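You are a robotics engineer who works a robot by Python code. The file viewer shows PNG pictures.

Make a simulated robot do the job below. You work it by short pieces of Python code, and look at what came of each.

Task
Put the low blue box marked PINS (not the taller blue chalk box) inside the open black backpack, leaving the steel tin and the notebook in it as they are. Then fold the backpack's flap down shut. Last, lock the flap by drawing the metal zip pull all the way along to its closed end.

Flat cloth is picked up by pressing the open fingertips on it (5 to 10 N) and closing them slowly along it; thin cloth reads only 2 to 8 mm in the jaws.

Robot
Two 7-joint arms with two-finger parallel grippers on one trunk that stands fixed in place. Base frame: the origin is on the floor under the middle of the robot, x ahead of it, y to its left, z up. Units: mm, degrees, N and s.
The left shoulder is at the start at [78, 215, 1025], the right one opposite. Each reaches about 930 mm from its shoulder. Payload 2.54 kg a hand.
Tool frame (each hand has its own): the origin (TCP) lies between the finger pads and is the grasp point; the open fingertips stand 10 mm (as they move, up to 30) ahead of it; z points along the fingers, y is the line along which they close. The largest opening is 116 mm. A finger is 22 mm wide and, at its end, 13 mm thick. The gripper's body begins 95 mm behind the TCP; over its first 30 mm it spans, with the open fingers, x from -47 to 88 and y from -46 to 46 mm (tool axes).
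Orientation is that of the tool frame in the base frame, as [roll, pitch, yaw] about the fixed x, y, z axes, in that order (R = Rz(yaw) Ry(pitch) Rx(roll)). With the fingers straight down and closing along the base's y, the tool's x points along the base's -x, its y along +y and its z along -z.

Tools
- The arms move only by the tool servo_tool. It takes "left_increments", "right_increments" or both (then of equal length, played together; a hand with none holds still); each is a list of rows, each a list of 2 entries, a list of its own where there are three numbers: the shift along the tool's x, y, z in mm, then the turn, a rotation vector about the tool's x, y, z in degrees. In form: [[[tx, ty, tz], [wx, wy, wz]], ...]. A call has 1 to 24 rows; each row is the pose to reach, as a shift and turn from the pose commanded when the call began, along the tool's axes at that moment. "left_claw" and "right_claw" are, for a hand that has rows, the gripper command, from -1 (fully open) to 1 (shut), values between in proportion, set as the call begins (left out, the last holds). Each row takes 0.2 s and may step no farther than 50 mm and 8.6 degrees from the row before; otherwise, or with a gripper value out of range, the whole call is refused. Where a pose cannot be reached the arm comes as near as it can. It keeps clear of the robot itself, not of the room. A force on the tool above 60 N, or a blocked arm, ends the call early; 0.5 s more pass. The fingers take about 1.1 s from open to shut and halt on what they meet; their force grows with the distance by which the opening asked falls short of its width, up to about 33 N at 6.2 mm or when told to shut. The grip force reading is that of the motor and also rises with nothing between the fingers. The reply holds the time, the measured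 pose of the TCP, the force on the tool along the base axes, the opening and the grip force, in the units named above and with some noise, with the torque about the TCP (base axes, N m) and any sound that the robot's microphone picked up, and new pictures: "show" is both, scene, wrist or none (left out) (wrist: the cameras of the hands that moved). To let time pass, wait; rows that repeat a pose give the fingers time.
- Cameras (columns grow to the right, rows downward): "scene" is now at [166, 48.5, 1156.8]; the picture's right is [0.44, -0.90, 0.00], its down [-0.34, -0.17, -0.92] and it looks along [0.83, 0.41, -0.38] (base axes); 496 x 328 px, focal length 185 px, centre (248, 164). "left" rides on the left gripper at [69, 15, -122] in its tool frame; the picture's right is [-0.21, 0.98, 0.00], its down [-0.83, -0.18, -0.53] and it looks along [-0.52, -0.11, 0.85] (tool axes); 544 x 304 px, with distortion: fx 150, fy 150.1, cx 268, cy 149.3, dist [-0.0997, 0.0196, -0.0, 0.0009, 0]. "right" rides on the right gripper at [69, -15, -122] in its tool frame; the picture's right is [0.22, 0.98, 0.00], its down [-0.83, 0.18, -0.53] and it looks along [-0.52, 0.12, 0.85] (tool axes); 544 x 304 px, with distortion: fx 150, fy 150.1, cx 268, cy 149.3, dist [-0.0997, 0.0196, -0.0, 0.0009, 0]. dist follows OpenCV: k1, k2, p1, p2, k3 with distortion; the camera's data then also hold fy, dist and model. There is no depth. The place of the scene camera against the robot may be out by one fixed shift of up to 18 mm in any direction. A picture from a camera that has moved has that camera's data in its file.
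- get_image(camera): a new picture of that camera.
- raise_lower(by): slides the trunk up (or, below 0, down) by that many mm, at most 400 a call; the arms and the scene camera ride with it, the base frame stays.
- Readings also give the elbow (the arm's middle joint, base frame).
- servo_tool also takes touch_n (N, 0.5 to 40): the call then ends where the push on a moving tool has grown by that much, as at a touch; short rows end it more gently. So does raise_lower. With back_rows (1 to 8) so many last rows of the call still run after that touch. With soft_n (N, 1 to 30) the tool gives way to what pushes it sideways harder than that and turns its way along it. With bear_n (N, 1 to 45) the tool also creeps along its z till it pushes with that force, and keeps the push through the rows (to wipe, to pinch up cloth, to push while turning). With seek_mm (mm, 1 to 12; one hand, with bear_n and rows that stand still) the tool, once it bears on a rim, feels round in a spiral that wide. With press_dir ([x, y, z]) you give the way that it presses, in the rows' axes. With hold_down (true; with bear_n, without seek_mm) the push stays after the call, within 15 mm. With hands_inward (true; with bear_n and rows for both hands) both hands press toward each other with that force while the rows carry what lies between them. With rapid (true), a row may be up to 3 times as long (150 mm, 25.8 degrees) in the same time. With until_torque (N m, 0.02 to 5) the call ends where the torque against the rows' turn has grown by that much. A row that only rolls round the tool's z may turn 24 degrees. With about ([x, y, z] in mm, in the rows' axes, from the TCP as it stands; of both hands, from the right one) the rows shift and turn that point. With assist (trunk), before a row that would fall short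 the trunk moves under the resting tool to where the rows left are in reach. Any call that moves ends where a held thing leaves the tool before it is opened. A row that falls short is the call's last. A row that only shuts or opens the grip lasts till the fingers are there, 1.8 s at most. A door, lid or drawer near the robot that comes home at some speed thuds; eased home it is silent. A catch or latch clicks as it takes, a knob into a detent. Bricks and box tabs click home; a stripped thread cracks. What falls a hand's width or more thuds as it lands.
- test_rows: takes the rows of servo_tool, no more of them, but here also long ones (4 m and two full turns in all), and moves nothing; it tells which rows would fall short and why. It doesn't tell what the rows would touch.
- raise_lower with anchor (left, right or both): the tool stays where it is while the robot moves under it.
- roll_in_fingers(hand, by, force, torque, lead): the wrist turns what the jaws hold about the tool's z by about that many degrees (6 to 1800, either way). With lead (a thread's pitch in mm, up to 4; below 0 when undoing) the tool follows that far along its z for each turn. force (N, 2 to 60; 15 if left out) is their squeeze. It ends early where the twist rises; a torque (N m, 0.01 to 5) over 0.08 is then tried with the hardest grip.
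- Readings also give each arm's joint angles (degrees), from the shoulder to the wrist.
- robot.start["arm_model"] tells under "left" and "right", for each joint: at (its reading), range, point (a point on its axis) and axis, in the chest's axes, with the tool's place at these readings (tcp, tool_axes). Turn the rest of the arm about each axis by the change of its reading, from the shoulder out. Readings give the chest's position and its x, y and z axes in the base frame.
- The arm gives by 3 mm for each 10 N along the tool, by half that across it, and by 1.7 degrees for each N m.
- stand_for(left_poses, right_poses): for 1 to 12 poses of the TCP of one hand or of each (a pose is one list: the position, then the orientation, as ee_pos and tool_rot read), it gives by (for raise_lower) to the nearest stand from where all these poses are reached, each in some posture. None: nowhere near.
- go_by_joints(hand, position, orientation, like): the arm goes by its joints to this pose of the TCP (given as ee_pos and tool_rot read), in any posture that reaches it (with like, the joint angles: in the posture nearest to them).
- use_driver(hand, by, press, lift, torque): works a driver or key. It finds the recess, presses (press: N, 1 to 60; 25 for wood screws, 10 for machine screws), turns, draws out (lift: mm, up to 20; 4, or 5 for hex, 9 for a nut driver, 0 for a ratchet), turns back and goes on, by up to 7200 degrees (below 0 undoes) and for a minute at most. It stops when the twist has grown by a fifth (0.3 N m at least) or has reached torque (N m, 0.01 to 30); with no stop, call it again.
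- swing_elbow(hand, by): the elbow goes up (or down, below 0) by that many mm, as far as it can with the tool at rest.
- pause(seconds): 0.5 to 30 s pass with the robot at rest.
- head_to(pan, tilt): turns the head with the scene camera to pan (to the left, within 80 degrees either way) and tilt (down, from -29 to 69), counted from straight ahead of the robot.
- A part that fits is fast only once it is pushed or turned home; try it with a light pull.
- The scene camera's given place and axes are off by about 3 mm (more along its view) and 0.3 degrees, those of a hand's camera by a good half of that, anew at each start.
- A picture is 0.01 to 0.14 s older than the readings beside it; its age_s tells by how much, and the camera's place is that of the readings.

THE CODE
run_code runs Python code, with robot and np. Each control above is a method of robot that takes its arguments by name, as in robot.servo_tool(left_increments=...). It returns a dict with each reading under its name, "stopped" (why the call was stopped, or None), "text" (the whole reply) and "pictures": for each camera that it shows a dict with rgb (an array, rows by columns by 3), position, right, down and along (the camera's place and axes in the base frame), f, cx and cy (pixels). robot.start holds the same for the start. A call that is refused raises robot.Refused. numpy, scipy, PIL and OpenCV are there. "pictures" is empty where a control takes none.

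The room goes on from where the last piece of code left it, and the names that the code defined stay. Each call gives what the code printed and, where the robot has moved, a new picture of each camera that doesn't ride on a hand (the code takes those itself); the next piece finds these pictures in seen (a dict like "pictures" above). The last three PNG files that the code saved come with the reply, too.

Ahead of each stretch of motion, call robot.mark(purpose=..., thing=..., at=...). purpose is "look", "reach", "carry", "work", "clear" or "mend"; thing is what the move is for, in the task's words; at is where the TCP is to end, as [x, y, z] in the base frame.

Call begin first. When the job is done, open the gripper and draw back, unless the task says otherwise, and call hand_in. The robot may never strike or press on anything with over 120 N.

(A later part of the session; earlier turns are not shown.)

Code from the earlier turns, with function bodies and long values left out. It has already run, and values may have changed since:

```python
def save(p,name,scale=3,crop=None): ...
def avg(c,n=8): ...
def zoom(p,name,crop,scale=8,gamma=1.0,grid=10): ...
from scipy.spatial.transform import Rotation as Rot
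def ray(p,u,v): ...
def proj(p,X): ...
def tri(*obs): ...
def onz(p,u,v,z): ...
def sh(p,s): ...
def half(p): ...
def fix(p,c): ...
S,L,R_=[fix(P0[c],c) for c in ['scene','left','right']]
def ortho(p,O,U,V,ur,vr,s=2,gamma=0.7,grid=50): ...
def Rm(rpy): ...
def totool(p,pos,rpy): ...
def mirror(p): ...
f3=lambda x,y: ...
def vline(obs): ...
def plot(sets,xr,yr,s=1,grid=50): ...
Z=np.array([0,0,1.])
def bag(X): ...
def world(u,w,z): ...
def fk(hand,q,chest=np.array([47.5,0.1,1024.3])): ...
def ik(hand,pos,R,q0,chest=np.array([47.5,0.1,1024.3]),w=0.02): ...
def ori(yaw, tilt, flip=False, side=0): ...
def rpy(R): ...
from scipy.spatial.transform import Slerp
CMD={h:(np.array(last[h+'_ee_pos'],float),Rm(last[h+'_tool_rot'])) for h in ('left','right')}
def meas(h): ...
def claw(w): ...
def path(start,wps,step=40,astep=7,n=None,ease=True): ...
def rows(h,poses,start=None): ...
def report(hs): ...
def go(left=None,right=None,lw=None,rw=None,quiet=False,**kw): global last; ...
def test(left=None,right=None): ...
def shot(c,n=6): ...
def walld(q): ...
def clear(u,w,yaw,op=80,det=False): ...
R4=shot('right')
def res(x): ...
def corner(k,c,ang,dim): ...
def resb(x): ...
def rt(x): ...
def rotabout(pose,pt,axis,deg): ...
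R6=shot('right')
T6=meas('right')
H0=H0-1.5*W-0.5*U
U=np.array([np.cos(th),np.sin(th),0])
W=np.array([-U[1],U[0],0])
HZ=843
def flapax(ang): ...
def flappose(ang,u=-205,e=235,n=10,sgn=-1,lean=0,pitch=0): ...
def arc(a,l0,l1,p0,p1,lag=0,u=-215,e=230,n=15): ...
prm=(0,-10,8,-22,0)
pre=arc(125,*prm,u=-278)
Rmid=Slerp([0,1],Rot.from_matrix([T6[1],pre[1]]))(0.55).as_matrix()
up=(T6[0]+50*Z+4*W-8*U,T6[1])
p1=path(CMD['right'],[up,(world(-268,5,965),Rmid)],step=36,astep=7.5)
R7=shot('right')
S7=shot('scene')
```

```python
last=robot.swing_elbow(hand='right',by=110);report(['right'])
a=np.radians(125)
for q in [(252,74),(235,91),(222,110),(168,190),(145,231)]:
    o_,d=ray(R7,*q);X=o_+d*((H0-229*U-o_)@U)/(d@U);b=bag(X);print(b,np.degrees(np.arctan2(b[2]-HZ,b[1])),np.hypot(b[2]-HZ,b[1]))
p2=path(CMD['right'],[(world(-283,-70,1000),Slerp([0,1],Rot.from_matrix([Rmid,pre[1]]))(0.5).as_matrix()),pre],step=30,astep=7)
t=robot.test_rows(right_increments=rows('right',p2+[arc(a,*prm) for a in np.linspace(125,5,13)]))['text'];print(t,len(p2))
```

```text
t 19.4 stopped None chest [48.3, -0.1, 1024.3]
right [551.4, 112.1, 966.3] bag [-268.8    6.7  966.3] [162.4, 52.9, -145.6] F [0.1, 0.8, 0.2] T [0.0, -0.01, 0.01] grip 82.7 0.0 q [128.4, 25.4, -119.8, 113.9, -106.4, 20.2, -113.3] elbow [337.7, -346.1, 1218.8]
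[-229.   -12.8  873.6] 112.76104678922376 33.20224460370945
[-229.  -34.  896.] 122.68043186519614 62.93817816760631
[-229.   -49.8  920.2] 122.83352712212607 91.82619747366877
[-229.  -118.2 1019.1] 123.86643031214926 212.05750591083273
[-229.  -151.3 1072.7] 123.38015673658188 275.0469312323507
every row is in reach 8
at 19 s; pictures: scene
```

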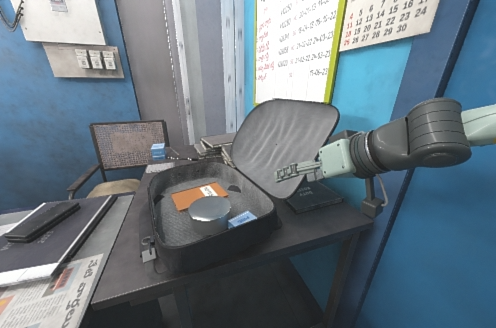

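```python
wd=lambda p:(p[0]-809)*-0.714+(p[1]+77)*0.7
def sim(ps,q=None):
    q=np.array(last['right_joint angles']) if q is None else q;prev=CMD['right']
    for p in ps:
        for pp in path(prev,[p],ease=False,step=15,astep=3): q,e1,e2=ik('right',*pp,q,w=0.05)
        prev=p;J=fk('right',q)[2]
        fa=J[3]+np.linspace(0,1,20)[:,None]*(J[5]-J[3])
        hd=np.min(np.sqrt((fa[:,0]-520)**2+(fa[:,1]+335)**2+np.maximum(fa[:,2]-1110,0)**2))
        print('   ',q,round(e1,1),J[3],round(wd(J[3])),round(wd(J[5])),round(hd))
sim(p2+[arc(a,*prm) for a in np.linspace(125,5,13)])
```

```text
[ 127.3   27.2 -119.3  113.9 -108.7   19.7 -111.9] 0.0 [ 337.3 -359.5 1210.1] 139 271 176
    [ 124.5   31.3 -117.4  114.3 -113.9   19.1 -108.5] 0.0 [ 336.8 -381.8 1191.2] 124 253 161
    [ 119.4   36.5 -113.5  114.2 -120.8   18.4 -104.2] 0.0 [ 336.  -408.5 1160.8] 106 228 143
    [ 113.1   40.6 -108.2  113.3 -127.5   17.7 -100. ] 0.0 [ 335.7 -428.4 1127.6] 92 206 129
    [ 105.7   43.5 -101.7  111.8 -134.2   17.   -95.8] 0.0 [ 336.1 -441.5 1093. ] 83 187 117
    [  97.6   44.9  -94.1  109.7 -140.8   16.2  -91.6] 0.0 [ 337.2 -448.1 1057.4] 77 169 106
    [  91.5   45.1  -88.3  107.8 -145.4   15.7  -88.8] 0.0 [ 338.7 -448.6 1031.8] 76 157 99
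    [  88.6   44.9  -85.4  106.9 -147.5   15.5  -87.6] 0.0 [ 339.6 -447.7 1019.5] 76 152 95
    [  88.5   34.5  -85.3   96.9 -148.2   15.9  -87.7] 0.0 [ 377.2 -396.8 1018.2] 84 163 91
    [  90.7   34.2  -85.5  100.8 -152.6   17.6  -91.3] 0.0 [ 378.1 -395.3 1029.4] 85 188 100
    [  93.5   33.5  -86.7  104.6 -156.    19.4  -95.2] 0.0 [ 379.7 -391.5 1044.1] 86 216 109
    [  97.    32.3  -88.8  108.2 -158.7   21.6  -99.3] 0.0 [ 381.8 -384.8 1062. ] 90 245 117
    [ 100.8   30.3  -91.5  111.6 -160.6   24.2 -103.4] 0.0 [ 384.2 -374.5 1082.5] 95 277 124
    [ 104.9   27.6  -94.5  114.6 -161.9   27.3 -107.7] 0.0 [ 386.5 -359.6 1105. ] 104 310 130
    [ 109.    24.   -97.8  117.3 -162.7   31.  -111.9] 0.0 [ 388.2 -339.2 1128.6] 117 344 133
    [ 113.    19.4 -101.1  119.6 -163.    35.3 -116. ] 0.0 [ 388.9 -312.8 1152.2] 135 379 139
    [ 116.6   13.8 -104.3  121.1 -162.8   40.1 -119.9] 0.0 [ 387.8 -279.7 1174.1] 159 414 157
    [ 119.7    7.3 -107.4  122.  -162.1   45.3 -123.6] 0.0 [ 384.  -240.3 1192.5] 189 448 185
    [ 122.3   -0.1 -110.4  122.  -160.8   50.6 -127.1] 0.0 [ 377.1 -195.8 1205.3] 225 480 221
    [ 124.1   -8.  -113.4  121.1 -159.    56.  -130.5] 0.0 [ 366.9 -148.1 1210.6] 266 510 262
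    [ 125.1  -16.2 -116.6  119.2 -156.7   61.  -133.9] 0.0 [ 353.7 -100.  1207.2] 309 536 304
at 19 s; pictures: none, as the robot has not moved
```

```python
A0=123.5
def arc(a,l0,l1,p0,p1,lag=0,u=-215,e=230,n=15):
    s=(A0-a)/(A0-5)
    return (flappose(a,u,e,n)[0],flappose(a+lag*s,lean=l0+(l1-l0)*s,pitch=p0+(p1-p0)*s)[1])
for prm in [(-10,-10,15,-22,0),(-15,-10,18,-22,0)]:
    g=arc(A0,*prm);pre=arc(A0,*prm,u=-278,e=236,n=8)
    p2=path(CMD['right'],[(world(-283,-70,1003),Slerp([0,1],Rot.from_matrix([Rmid,pre[1]]))(0.5).as_matrix()),pre],step=30,astep=7)
    ps=p2+[arc(a,*prm) for a in np.linspace(A0,5,9)]
    print(prm,np.array([U,W,Z])@g[1][:,2]*10,robot.test_rows(right_increments=rows('right',ps))['text']);sim(ps)
```

```text
(-10, -10, 15, -22, 0) [ 9.5 -1.2 -2.8] every row is in reach
    [ 128.1   26.6 -119.8  113.7 -106.9   19.7 -112.9] 0.0 [ 336.  -356.1 1214.4] 142 272 179
    [ 127.3   29.3 -119.5  113.7 -108.5   19.  -111.6] 0.0 [ 332.9 -371.3 1206.6] 134 257 171
    [ 126.    32.8 -118.8  113.  -110.3   17.8 -109.8] 0.0 [ 328.9 -389.6 1195.2] 124 236 159
    [ 124.5   35.6 -117.7  111.9 -112.    16.7 -108. ] 0.0 [ 326.  -404.  1183.6] 116 216 146
    [ 121.7   38.1 -115.3  110.3 -115.1   16.3 -104.7] 0.0 [ 326.  -416.5 1167.7] 107 197 133
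    [ 118.3   40.  -112.   108.3 -118.5   16.  -101.1] 0.0 [ 327.8 -425.5 1150.5] 100 180 120
    [ 115.7   40.8 -109.4  106.5 -120.9   16.   -98.4] 0.0 [ 330.2 -429.4 1138.4] 95 168 112
    [ 114.4   41.1 -108.1  105.6 -122.1   16.   -97.2] 0.0 [ 331.7 -430.6 1132.7] 93 163 108
    [ 110.4   31.2 -106.3   95.3 -123.6   15.7  -95.8] 0.0 [ 369.4 -379.7 1126.9] 102 172 103
    [ 109.    31.4 -100.   102.7 -138.4   22.5  -95.9] 0.0 [ 370.7 -380.5 1121.9] 101 220 118
    [ 110.2   29.5  -98.3  109.  -147.8   27.8  -98.7] 0.0 [ 373.4 -370.2 1130.2] 106 270 133
    [ 112.8   26.   -99.1  114.3 -154.2   32.7 -103. ] 0.0 [ 376.8 -350.3 1146.7] 117 320 144
    [ 116.2   20.6 -101.7  118.4 -158.3   37.8 -108.1] 0.0 [ 379.5 -319.6 1168.3] 137 369 153
    [ 119.9   13.3 -105.2  121.1 -160.6   43.2 -113.6] 0.0 [ 379.2 -276.9 1191.7] 167 417 173
    [ 123.4    4.3 -109.1  122.3 -161.1   48.9 -119.1] 0.0 [ 373.6 -222.2 1211.9] 209 461 211
    [ 126.4   -6.3 -113.3  121.7 -159.7   54.5 -124.6] 0.0 [ 360.8 -158.4 1223. ] 263 502 263
    [ 128.2  -17.8 -117.8  119.2 -156.5   59.7 -130.3] 0.0 [ 341.1  -91.3 1219.7] 324 536 322
(-15, -10, 18, -22, 0) [ 9.2 -1.2 -3.8] every row is in reach
    [ 128.4   26.4 -120.1  113.6 -106.    19.7 -113.6] 0.0 [ 335.4 -354.8 1216.2] 144 273 181
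    [ 128.4   28.6 -120.3  113.3 -105.6   18.9 -113.6] 0.0 [ 331.  -367.3 1212.6] 138 258 175
    [ 128.4   31.3 -120.7  112.3 -104.5   17.5 -113.8] 0.0 [ 325.3 -381.8 1207.7] 132 237 166
    [ 128.2   33.3 -121.   110.8 -102.9   16.2 -114.1] 0.0 [ 321.1 -392.7 1203.1] 127 218 156
    [ 127.5   34.9 -120.7  108.9 -102.7   15.2 -112.9] 0.0 [ 319.1 -401.3 1196.9] 123 199 146
    [ 126.5   36.  -120.   106.5 -102.7   14.3 -111.1] 0.0 [ 319.2 -406.9 1190.6] 119 182 135
    [ 125.6   36.5 -119.5  104.5 -102.8   13.7 -109.7] 0.0 [ 320.4 -408.9 1186.4] 117 170 128
    [ 125.2   36.6 -119.2  103.5 -102.9   13.5 -109. ] 0.0 [ 321.3 -409.4 1184.4] 116 164 124
    [ 120.8   26.8 -117.7   93.1 -102.6   12.5 -108. ] 0.0 [ 357.6 -356.6 1180.4] 127 173 127
    [ 117.    28.9 -107.   101.4 -128.1   22.1  -99.2] 0.0 [ 361.3 -367.2 1162.7] 116 226 136
    [ 116.7   27.6 -103.   108.4 -141.2   28.8  -99.1] 0.0 [ 364.9 -359.5 1163.6] 119 278 149
    [ 118.    24.1 -102.4  114.1 -149.8   34.5 -101.7] 0.0 [ 368.7 -339.9 1174.2] 130 330 160
    [ 120.3   18.7 -103.9  118.4 -155.6   39.8 -105.8] 0.0 [ 371.5 -309.  1190.4] 150 379 171
    [ 123.1   11.5 -106.8  121.2 -159.    44.9 -110.7] 0.0 [ 371.1 -266.2 1208.9] 180 425 192
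    [ 126.1    2.6 -110.4  122.3 -160.3   49.9 -116. ] 0.0 [ 365.  -212.2 1225. ] 222 467 229
    [ 128.7   -7.7 -114.3  121.7 -159.5   54.6 -121.6] 0.0 [ 351.5 -149.9 1233.1] 276 504 279
    [ 130.5  -18.9 -118.6  119.2 -156.5   58.7 -127.5] 0.0 [ 331.1  -84.7 1228.4] 336 536 335
at 19 s; pictures: scene
```

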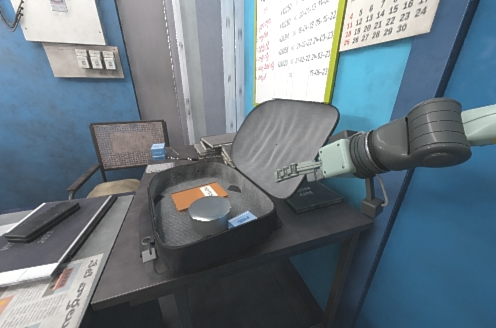

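```python
prm=(-12,-10,16,-22,0)
g=arc(A0,*prm);pre=arc(A0,*prm,u=-278,e=240,n=2)
p2=path(CMD['right'],[(world(-283,-70,1005),Slerp([0,1],Rot.from_matrix([Rmid,pre[1]]))(0.5).as_matrix()),pre],step=30,astep=7)
go(right=p2,rw=72)
R8=shot('right');S8=shot('scene');T8=meas('right')
zoom(R8,'a.png',(0,0,544,304),3,0.6,20)
zoom(S8,'b.png',(200,20,496,240),5,0.7,20)
```

```text
right err [-0.9  0.   2.1] [-0.2 -0.  -0.2]
t 21.5 stopped None chest [48.2, -0.0, 1024.2]
right [661.3, 24.8, 1044.1] bag [-278.5 -133.4 1044.1] [123.7, 54.7, 166.6] F [-0.3, 0.0, 0.3] T [0.01, 0.03, 0.02] grip 72.5 0.1 q [120.4, 39.3, -113.3, 105.2, -114.6, 15.1, -100.4] elbow [325.4, -423.2, 1164.3]
right joints allow a turn about the tool's z of [340.0, -130.0]
at 21 s; pictures: scene, a.png, b.png
```

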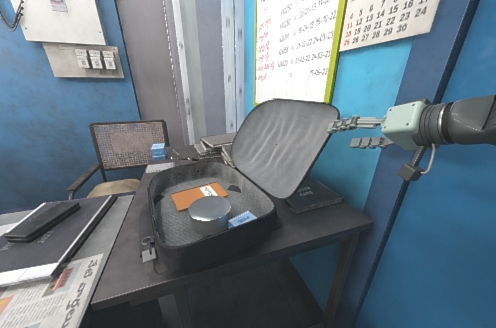

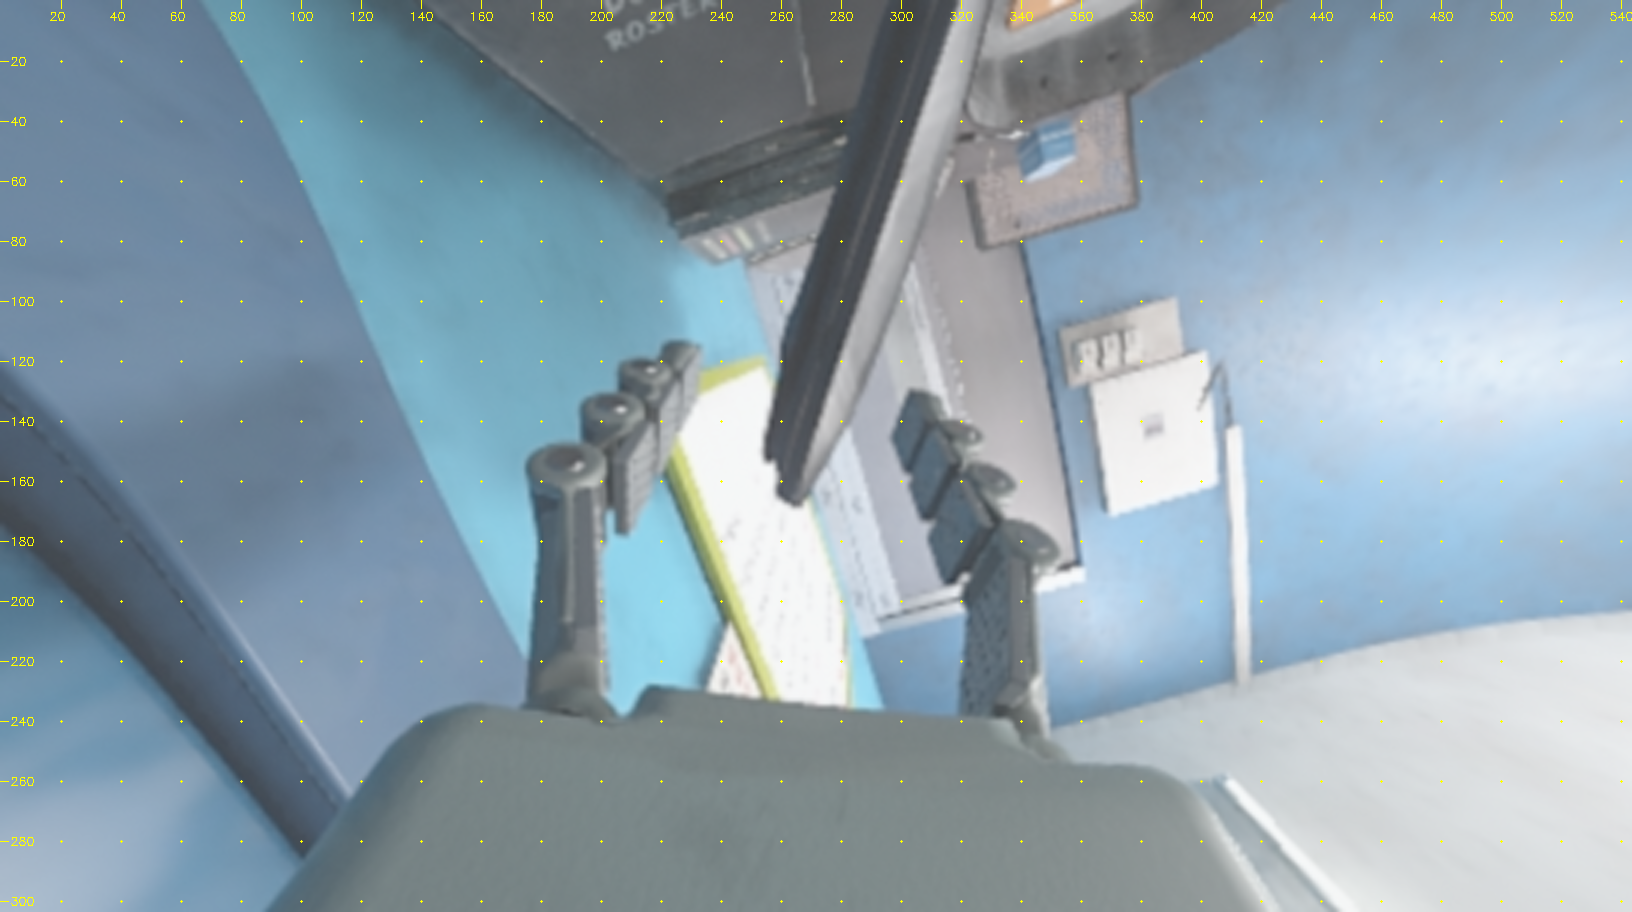

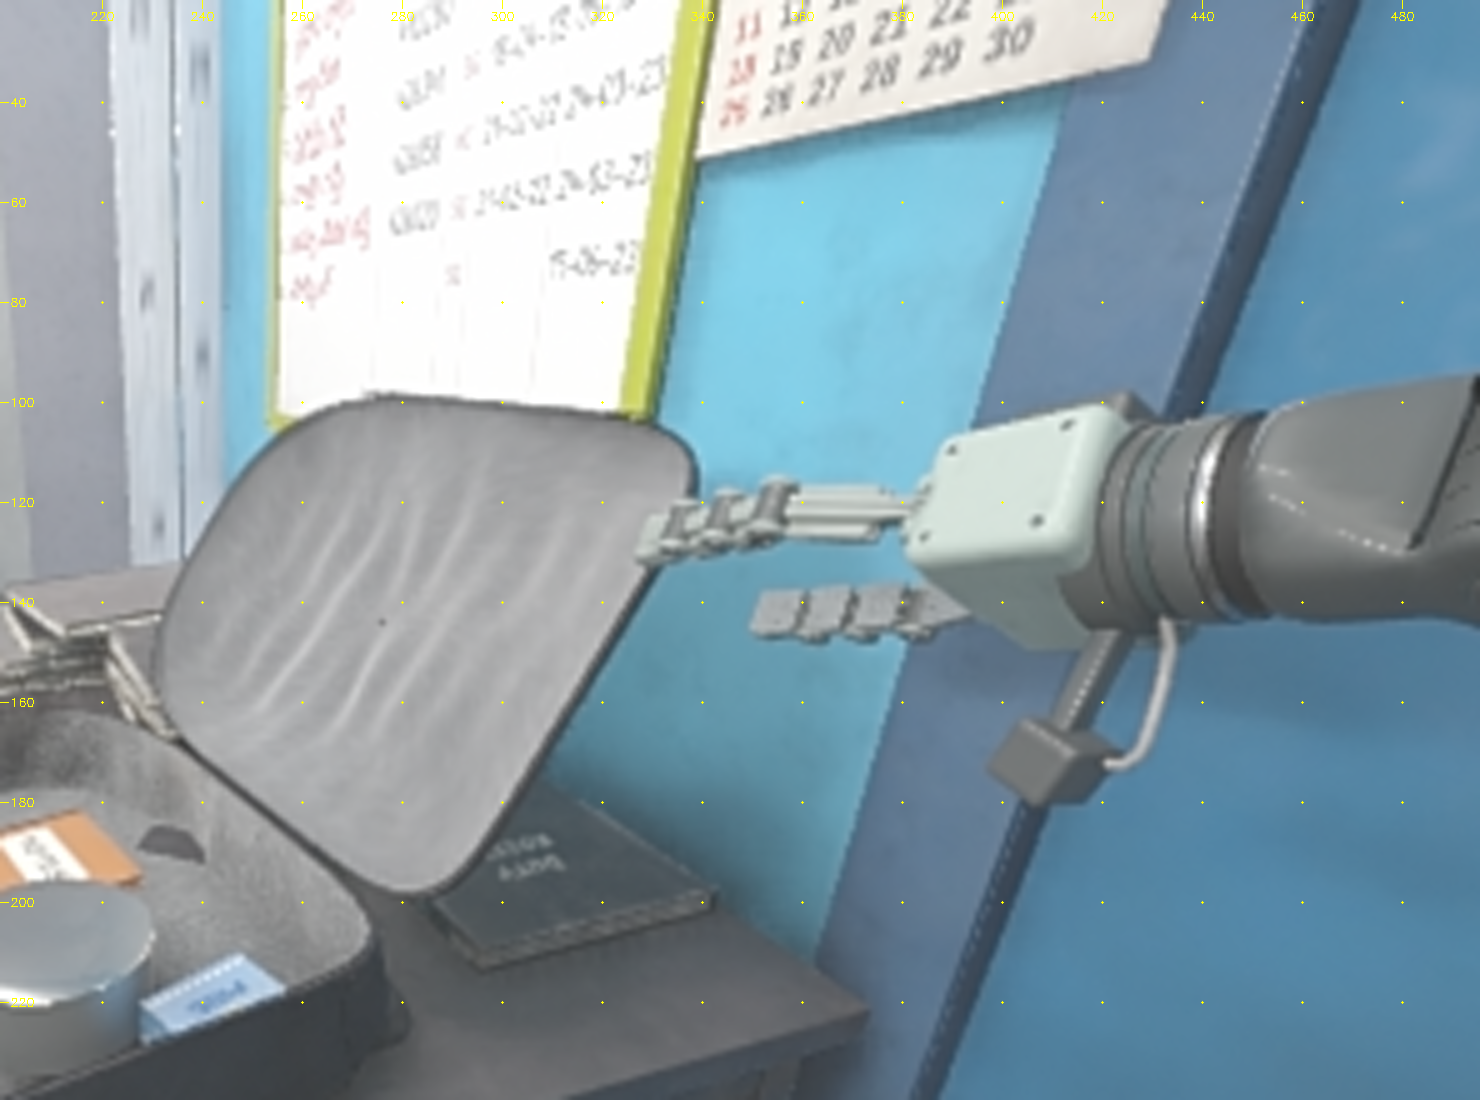

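```python
g=arc(A0,*prm,u=-205,n=19)
go(right=path(CMD['right'],[g],step=14,ease=False),touch_n=3)
if not last['stopped']:
    robot.mark(purpose='work',thing="backpack's flap",at=list(arc(5,*prm,u=-210,n=20)[0]))
    go(right=[arc(a,*prm,u=-205,n=19) for a in (121.5,119,116.5,114,111,108,105,103)])
R9=shot('right');S9=shot('scene');T9=meas('right')
zoom(R9,'a.png',(0,0,544,304),3,0.6,20)
zoom(S9,'b.png',(130,20,496,290),4,0.7,20)
```

```text
right err [-1.8 -0.4 -0. ] [-0.2 -0.   0. ]
t 25.0 stopped None chest [48.2, -0.0, 1024.2]
right [708.9, 79.6, 1024.3] bag [-206.4 -141.5 1024.3] [123.7, 54.7, 166.8] F [-0.5, 0.5, 0.8] T [-0.01, 0.0, 0.0] grip 72.5 0.1 q [114.3, 28.0, -111.2, 92.6, -115.8, 13.9, -100.0] elbow [371.7, -360.4, 1148.4]
right joints allow a turn about the tool's z of [340.0, -130.0]
right err [-1.3 -0.   1.2] [-0.1 -0.3 -0.3]
t 27.0 stopped None chest [48.1, -0.2, 1024.2]
right [649.6, 121.1, 1064.0] bag [-205.8  -69.2 1064. ] [141.0, 72.9, -171.9] F [0.9, -3.2, 1.3] T [-0.01, -0.11, -0.24] grip 72.7 0.2 q [111.3, 28.9, -100.7, 103.3, -139.0, 25.1, -98.3] elbow [377.1, -365.4, 1136.8]
right joints allow a turn about the tool's z of [340.0, -110.0]
at 27 s; pictures: scene, a.png, b.png
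```

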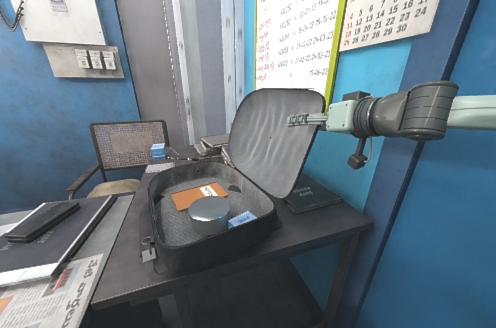

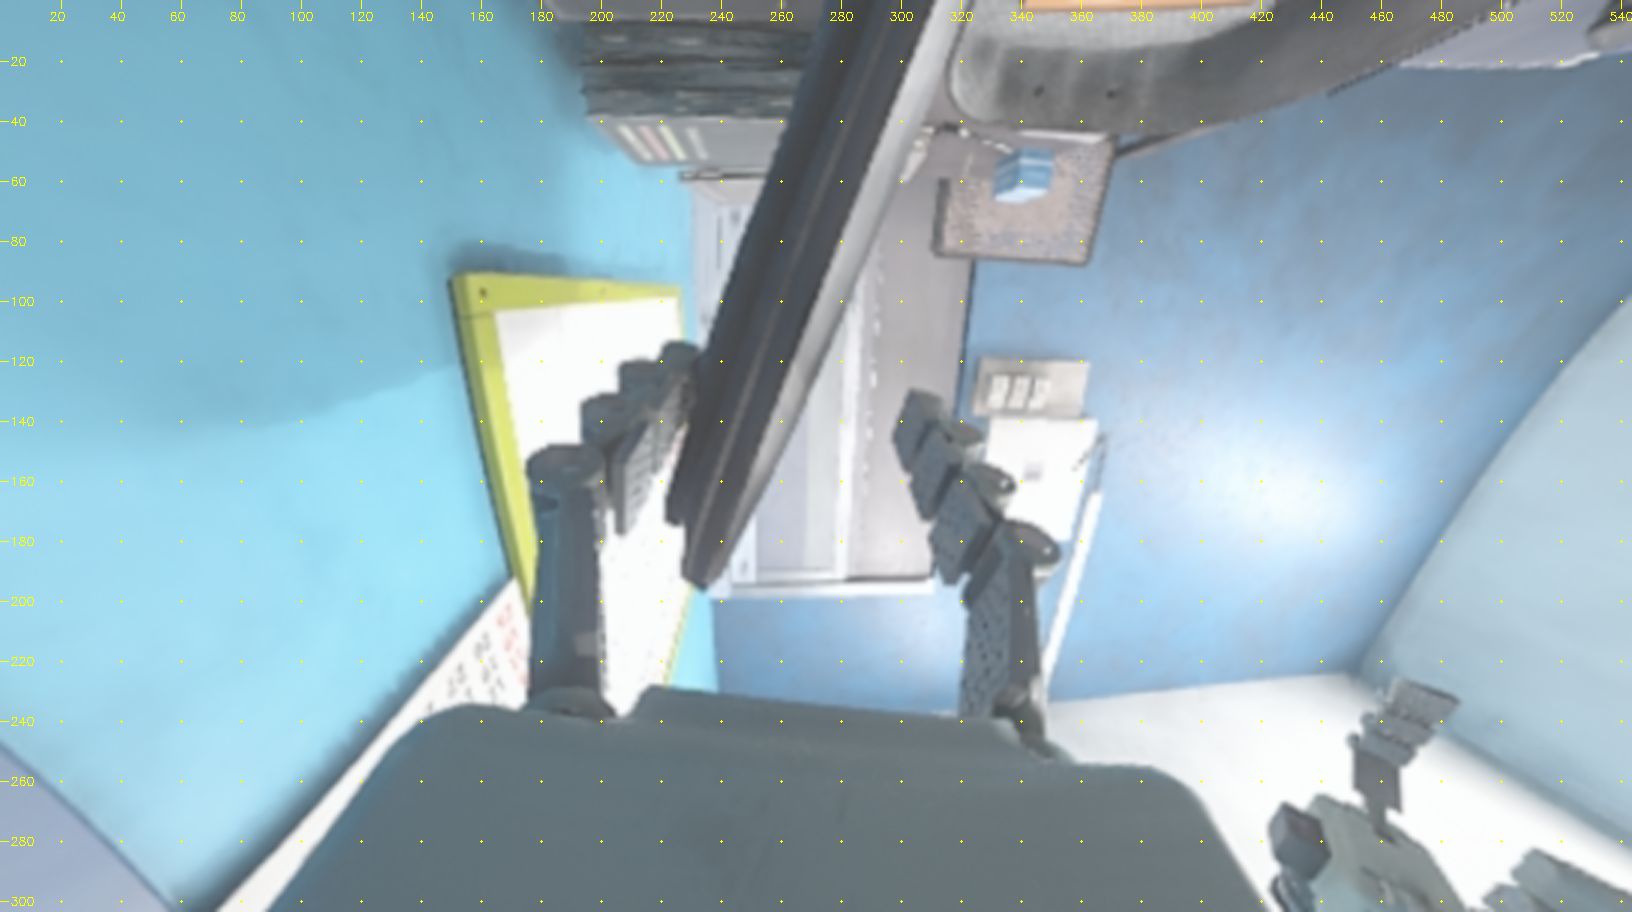

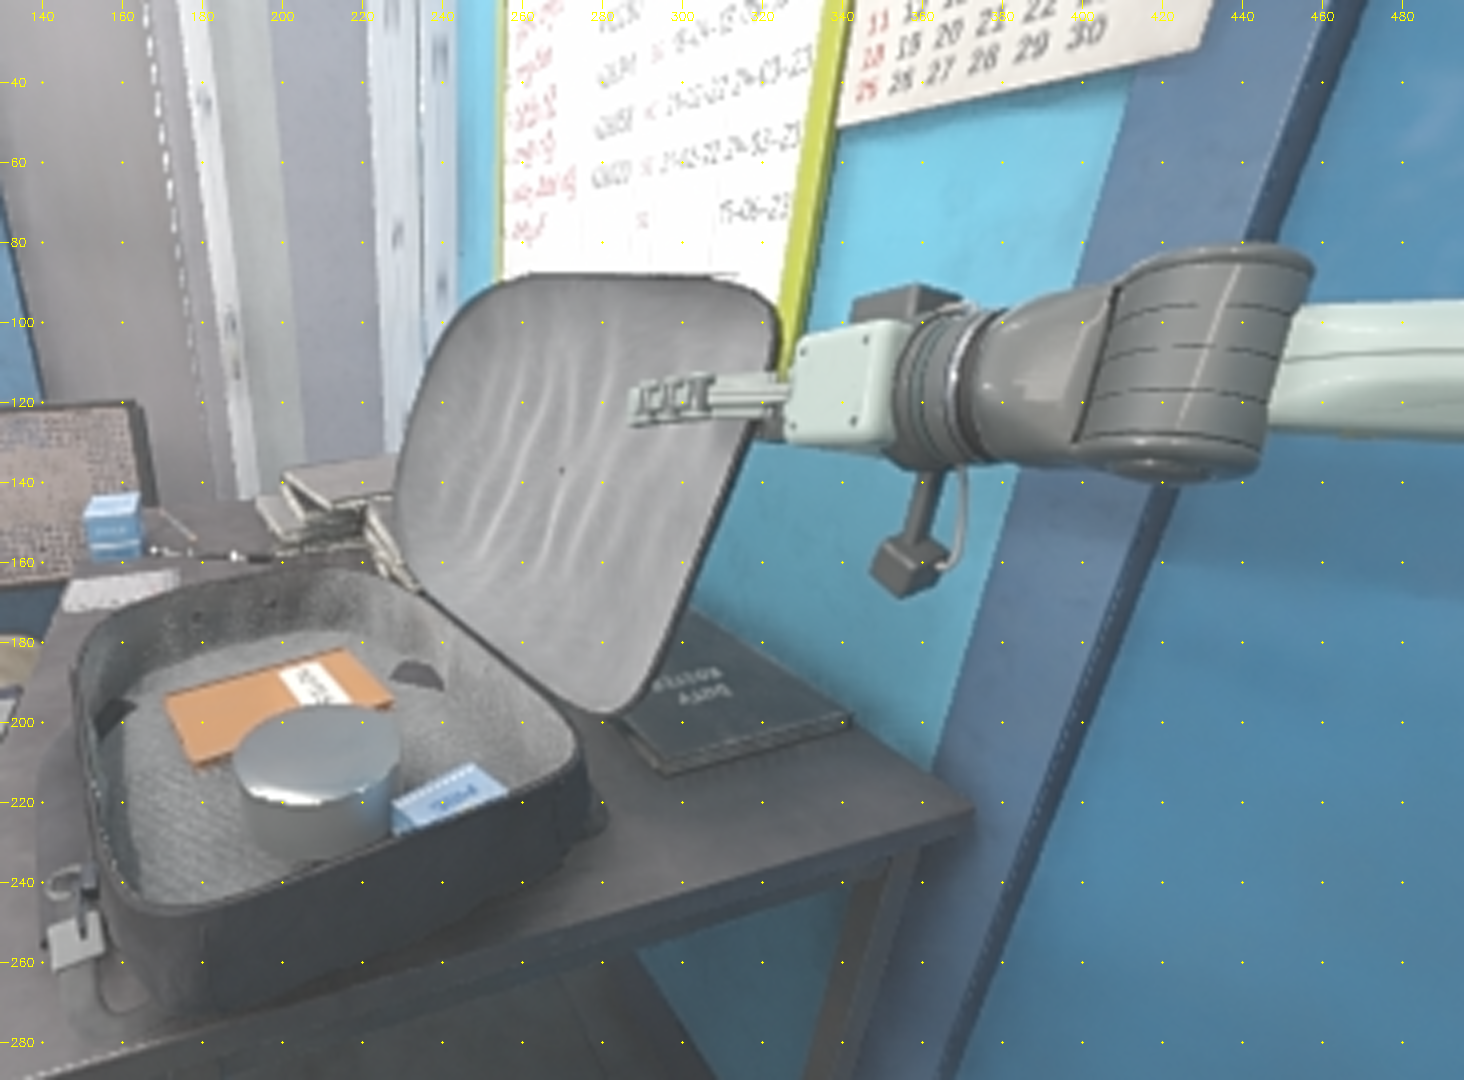

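```python
def edgeang(p,pts,u=-229):
    for q in pts:
        o_,d=ray(p,*q);X=o_+d*((H0+u*U-o_)@U)/(d@U);b=bag(X);print(b,round(np.degrees(np.arctan2(b[2]-HZ,b[1])),1),round(np.hypot(b[2]-HZ,b[1])))
edgeang(R9,[(308,5),(283,66),(260,120),(247,155)])
angs=[101,97.5,93,88.5,84,79.5,75,70.5,66,61.5,57,53.5,51.5]
go(right=[arc(a,*prm,u=-205-5*(103-a)/51.5,n=17) for a in angs],rw=60)
R10=shot('right');S10=shot('scene');T10=meas('right')
zoom(R10,'a.png',(0,0,544,304),3,0.6,20)
zoom(S10,'b.png',(100,20,466,290),4,0.7,20)
```

```text
[-229.   -44.1  964.4] 110.0 129
[-229.   -58.1 1001.1] 110.2 168
[-229.   -73.5 1038.7] 110.6 209
[-229.   -84.2 1067.7] 110.5 240
right err [-1.8 -0.6  0.3] [-0.2 -0.3 -0.1]
t 29.9 stopped None chest [48.1, 0.1, 1024.8]
right [481.4, 229.7, 1033.9] bag [-211.5  131.  1033.9] [-110.2, 49.9, -51.5] F [-0.9, 1.2, 0.4] T [0.03, -0.01, 0.01] grip 59.4 0.3 q [120.8, 13.1, -105.4, 120.2, -159.6, 43.3, -111.9] elbow [378.4, -276.8, 1199.9]
right joints allow a turn about the tool's z of [360.0, -70.0]
at 30 s; pictures: scene, a.png, b.png
```

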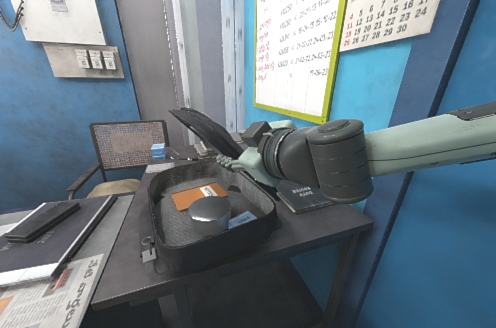

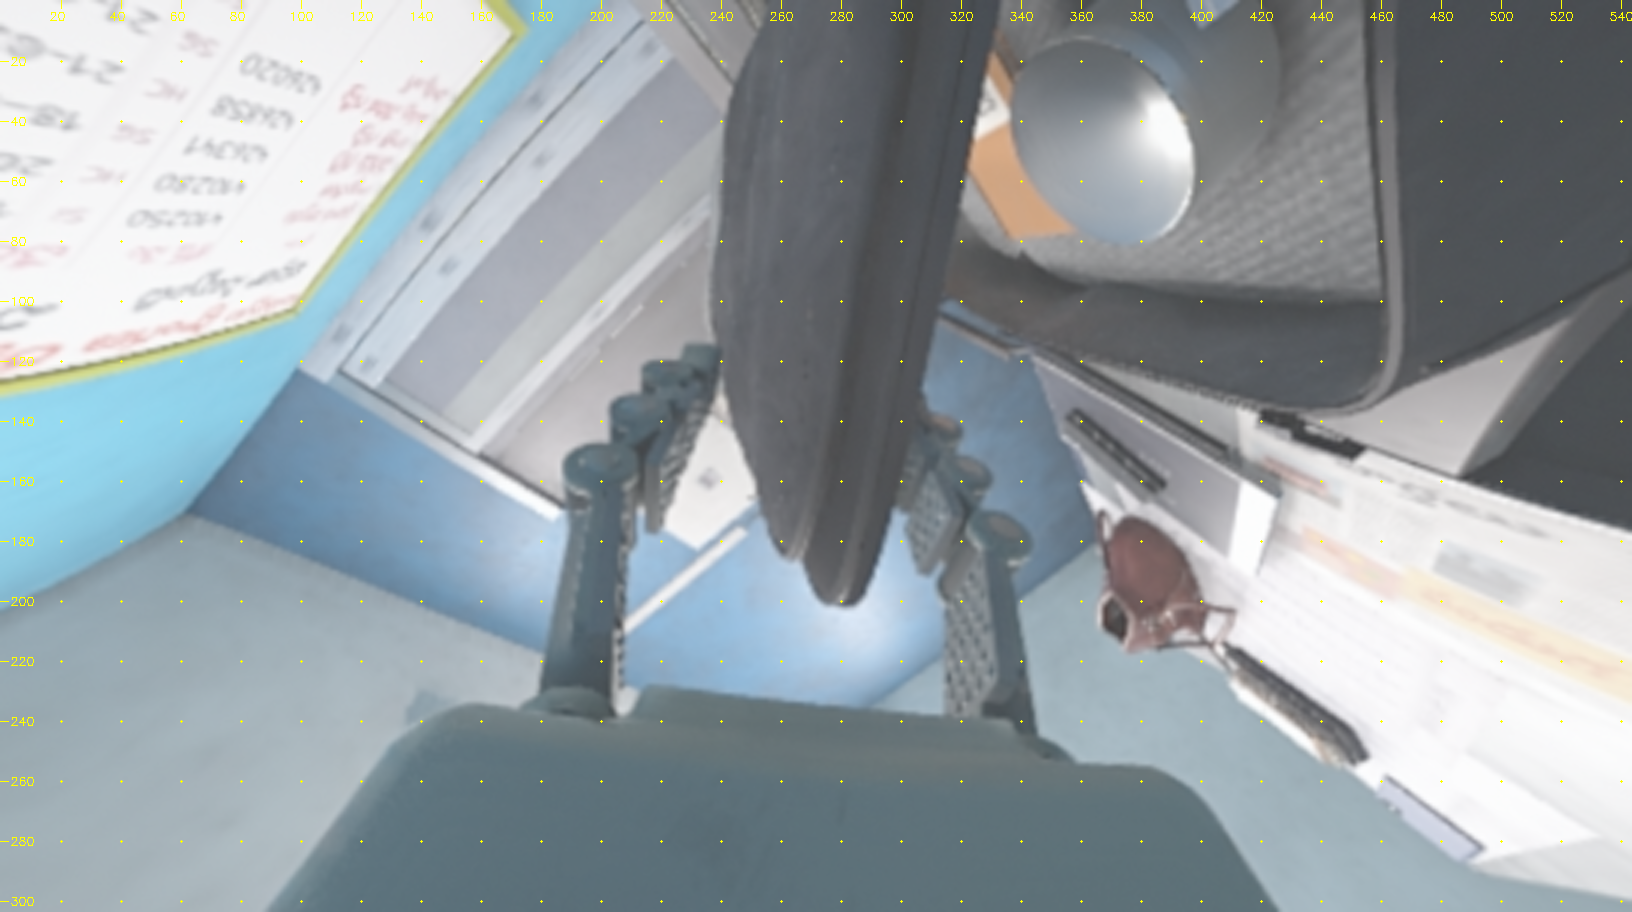

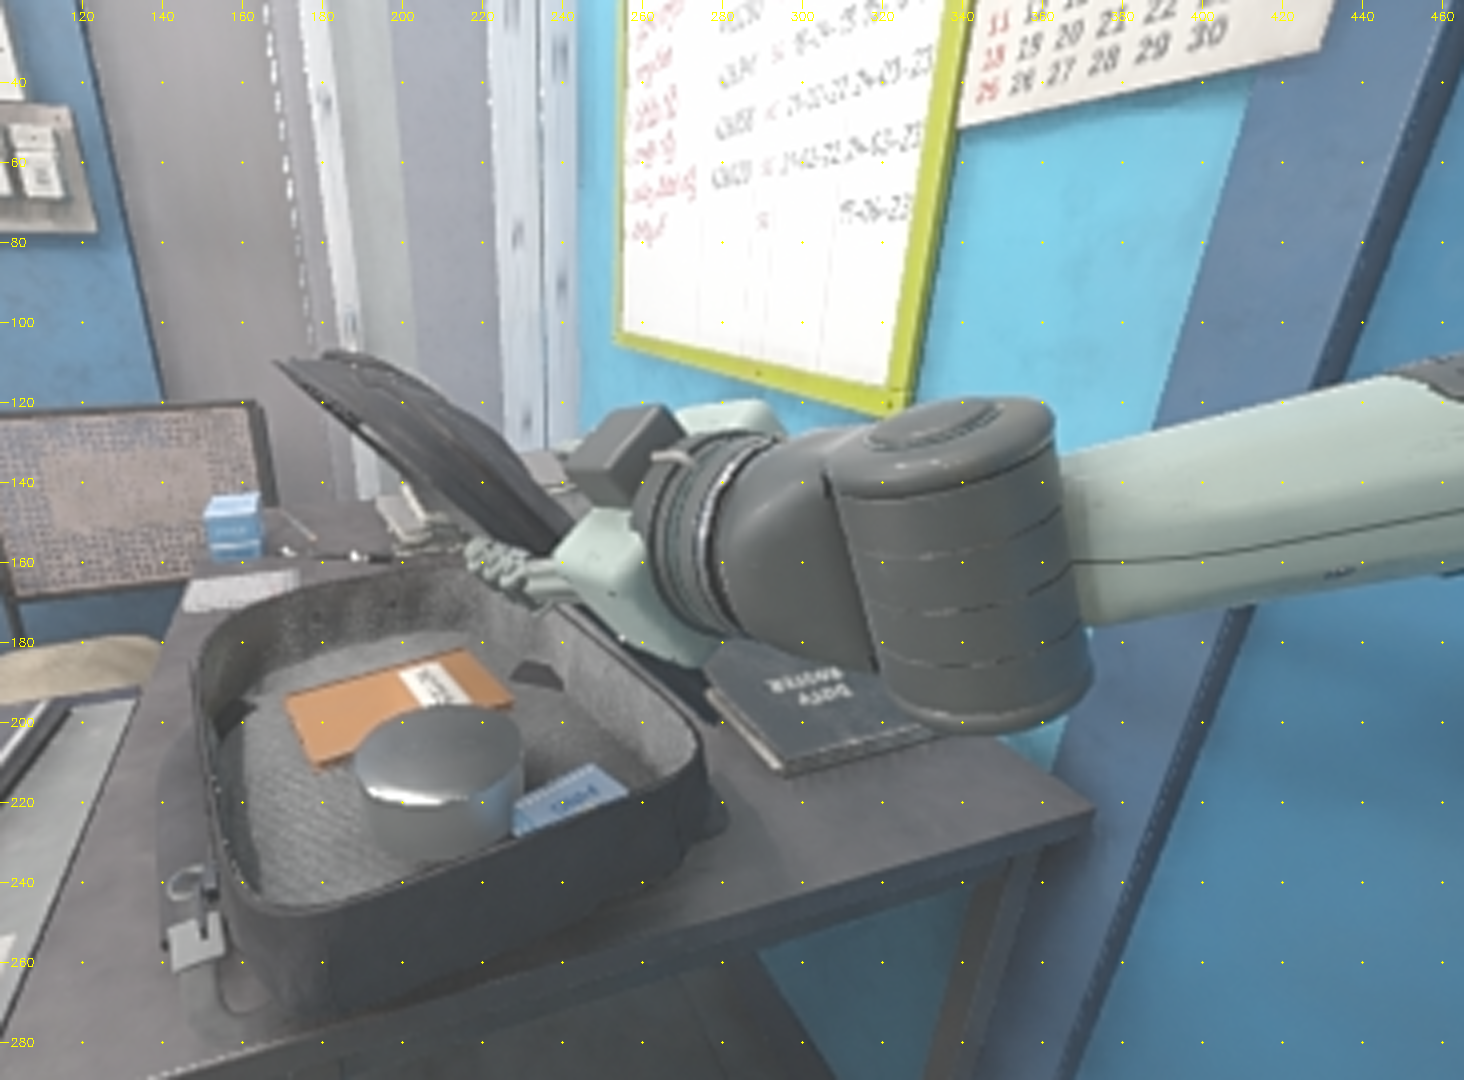

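```python
edgeang(R10,[(332,5),(321,60),(310,120),(301,160)])
E,N=flapax(51.5)
for y in (-30,30):
    for z in (-15,0,27):
        X=T10[0]+T10[1]@[0,y,z]-H0-HZ*Z;print(y,z,round(X@U),round(X@E),round(X@N,1))
zoom(R10,'a.png',(290,80,480,170),8,0.6,10)
for nm,ob in [('tab top end',[(R6,511,271),(R4,485,208.5),(R10,451,153.5)]),('tab bot end',[(R6,496,255.5),(R4,477,200.5),(R10,455,149.5)])]:
    X,r=tri(*ob);print(nm,bag(X),r)
for p1_,l1_ in ((-22,-10),(-15,-10),(-15,-18),(-12,-22)):
    ps=[]
    for a in np.linspace(51.5,6,8)[1:]:
        s=(51.5-a)/45.5
        ps.append(flappose(a,-210-8*s,230+10*s,17,lean=-10.8+(l1_+10.8)*s,pitch=-7.1+(p1_+7.1)*s))
    ps.append((ps[-1][0]-50*ps[-1][1][:,2],ps[-1][1]))
    print(p1_,l1_,robot.test_rows(right_increments=rows('right',ps))['text'][:150])
```

```text
[-229.    78.2  935.3] 49.7 121
[-229.   101.6  960.8] 49.2 156
[-229.   132.4  992.4] 48.4 200
[-229.   156.8 1018.8] 48.3 236
-30 -15 -223 233 47.9
-30 0 -208 230 46.1
-30 27 -182 225 42.9
30 -15 -230 234 -11.6
30 0 -215 231 -13.4
30 27 -189 226 -16.7
tab top end [-212.3  323.5  850.8] [array([ 0.4, -0.7]), array([ 0.4, -0.1]), array([-1., -0.])]
tab bot end [-212.1  323.1  842.5] [array([0.9, 0.3]), array([-0.4, -0.3]), array([-0.3, -0. ])]
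-22 -10 every row is in reach
-15 -10 every row is in reach
-15 -18 every row is in reach
-12 -22 every row is in reach
at 30 s; pictures: scene, a.png
```

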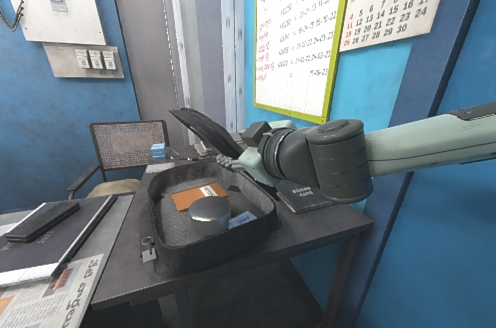

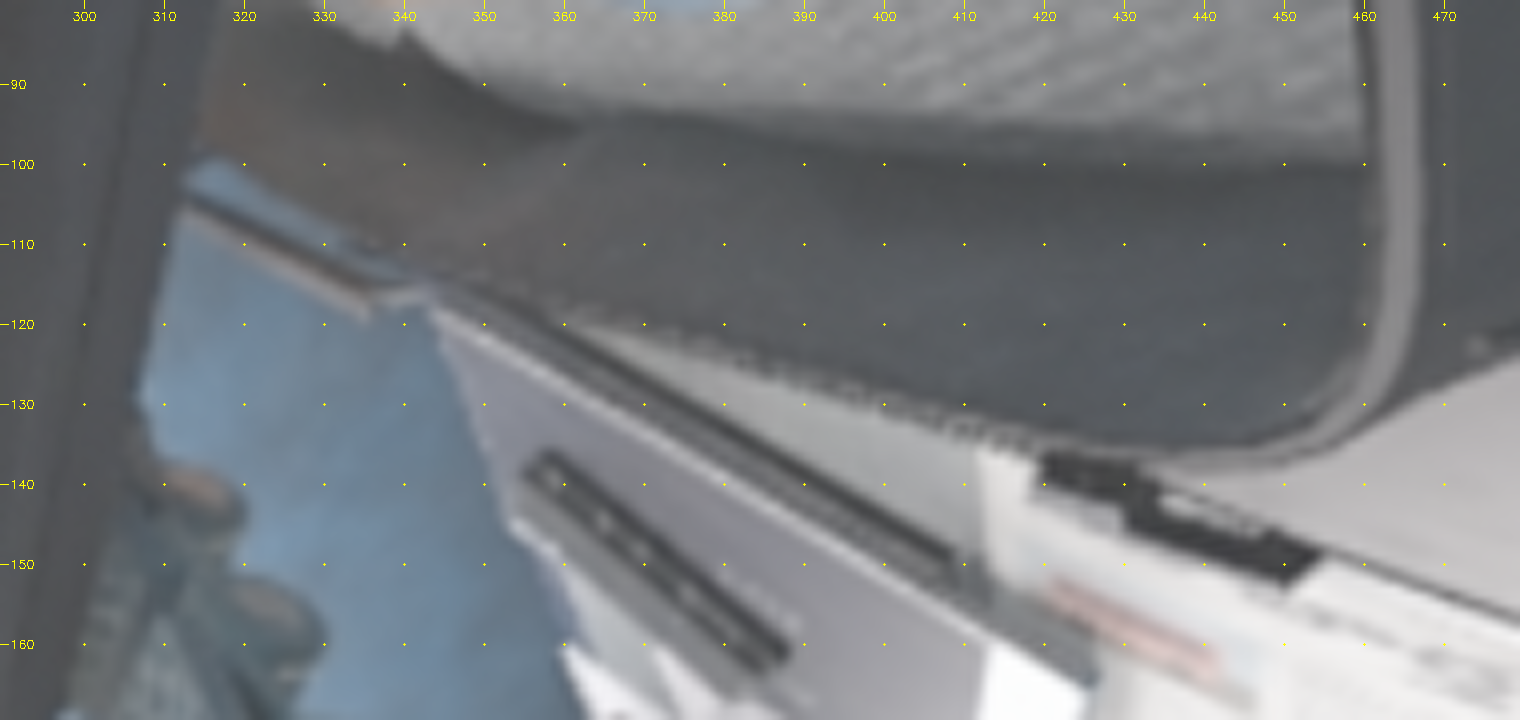

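```python
ps=[]
for a in [49.5,46,41.5,37,32.5,28,23.5,19.5,16,13,10.5,8.7,7.8]:
    s=(51.5-a)/43.7
    ps.append(flappose(a,-210-9*s,230+5*s,17,lean=-10.8-3*s,pitch=-7.1-7*s))
e_=ps[-1]
for d in (4,10,18,27,37,46,52):
    ps.append((e_[0]-d*U,e_[1]))
t=robot.test_rows(right_increments=rows('right',ps))['text'];print(t)
print([bag(e_[0]+e_[1]@v) for v in ([0,43,28],[0,43,10],[0,49,-3],[0,30,0])])
if t.startswith('every'):
    go(right=ps)
    R11=shot('right');S11=shot('scene');L11=shot('left');T11=meas('right')
    zoom(R11,'a.png',(0,0,544,304),3,0.6,20)
    zoom(S11,'b.png',(100,100,366,328),5,0.6,20)
    zoom(L11,'c.png',(190,50,340,190),8,0.6,10)
```

```text
every row is in reach
[array([-202.8,  233.2,  843.1]), array([-219.8,  236.7,  848. ]), array([-233.4,  240.4,  845.9]), array([-226.1,  236.2,  863.1])]
right err [-2.3  0.8 -0.1] [-0.1  0.1 -0.1]
t 34.3 stopped None chest [48.2, -0.0, 1024.4]
right [363.4, 237.9, 891.6] bag [-271.6  232.8  891.6] [-106.1, 7.6, -48.5] F [-0.7, 1.0, 0.4] T [0.0, -0.01, 0.03] grip 59.4 0.0 q [125.5, -17.6, -115.5, 129.9, -159.3, 79.6, -124.8] elbow [348.7, -90.9, 1210.5]
right joints allow a turn about the tool's z of [310.0, -20.0]
heard thud
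at 34 s; pictures: scene, a.png, b.png, c.png
```

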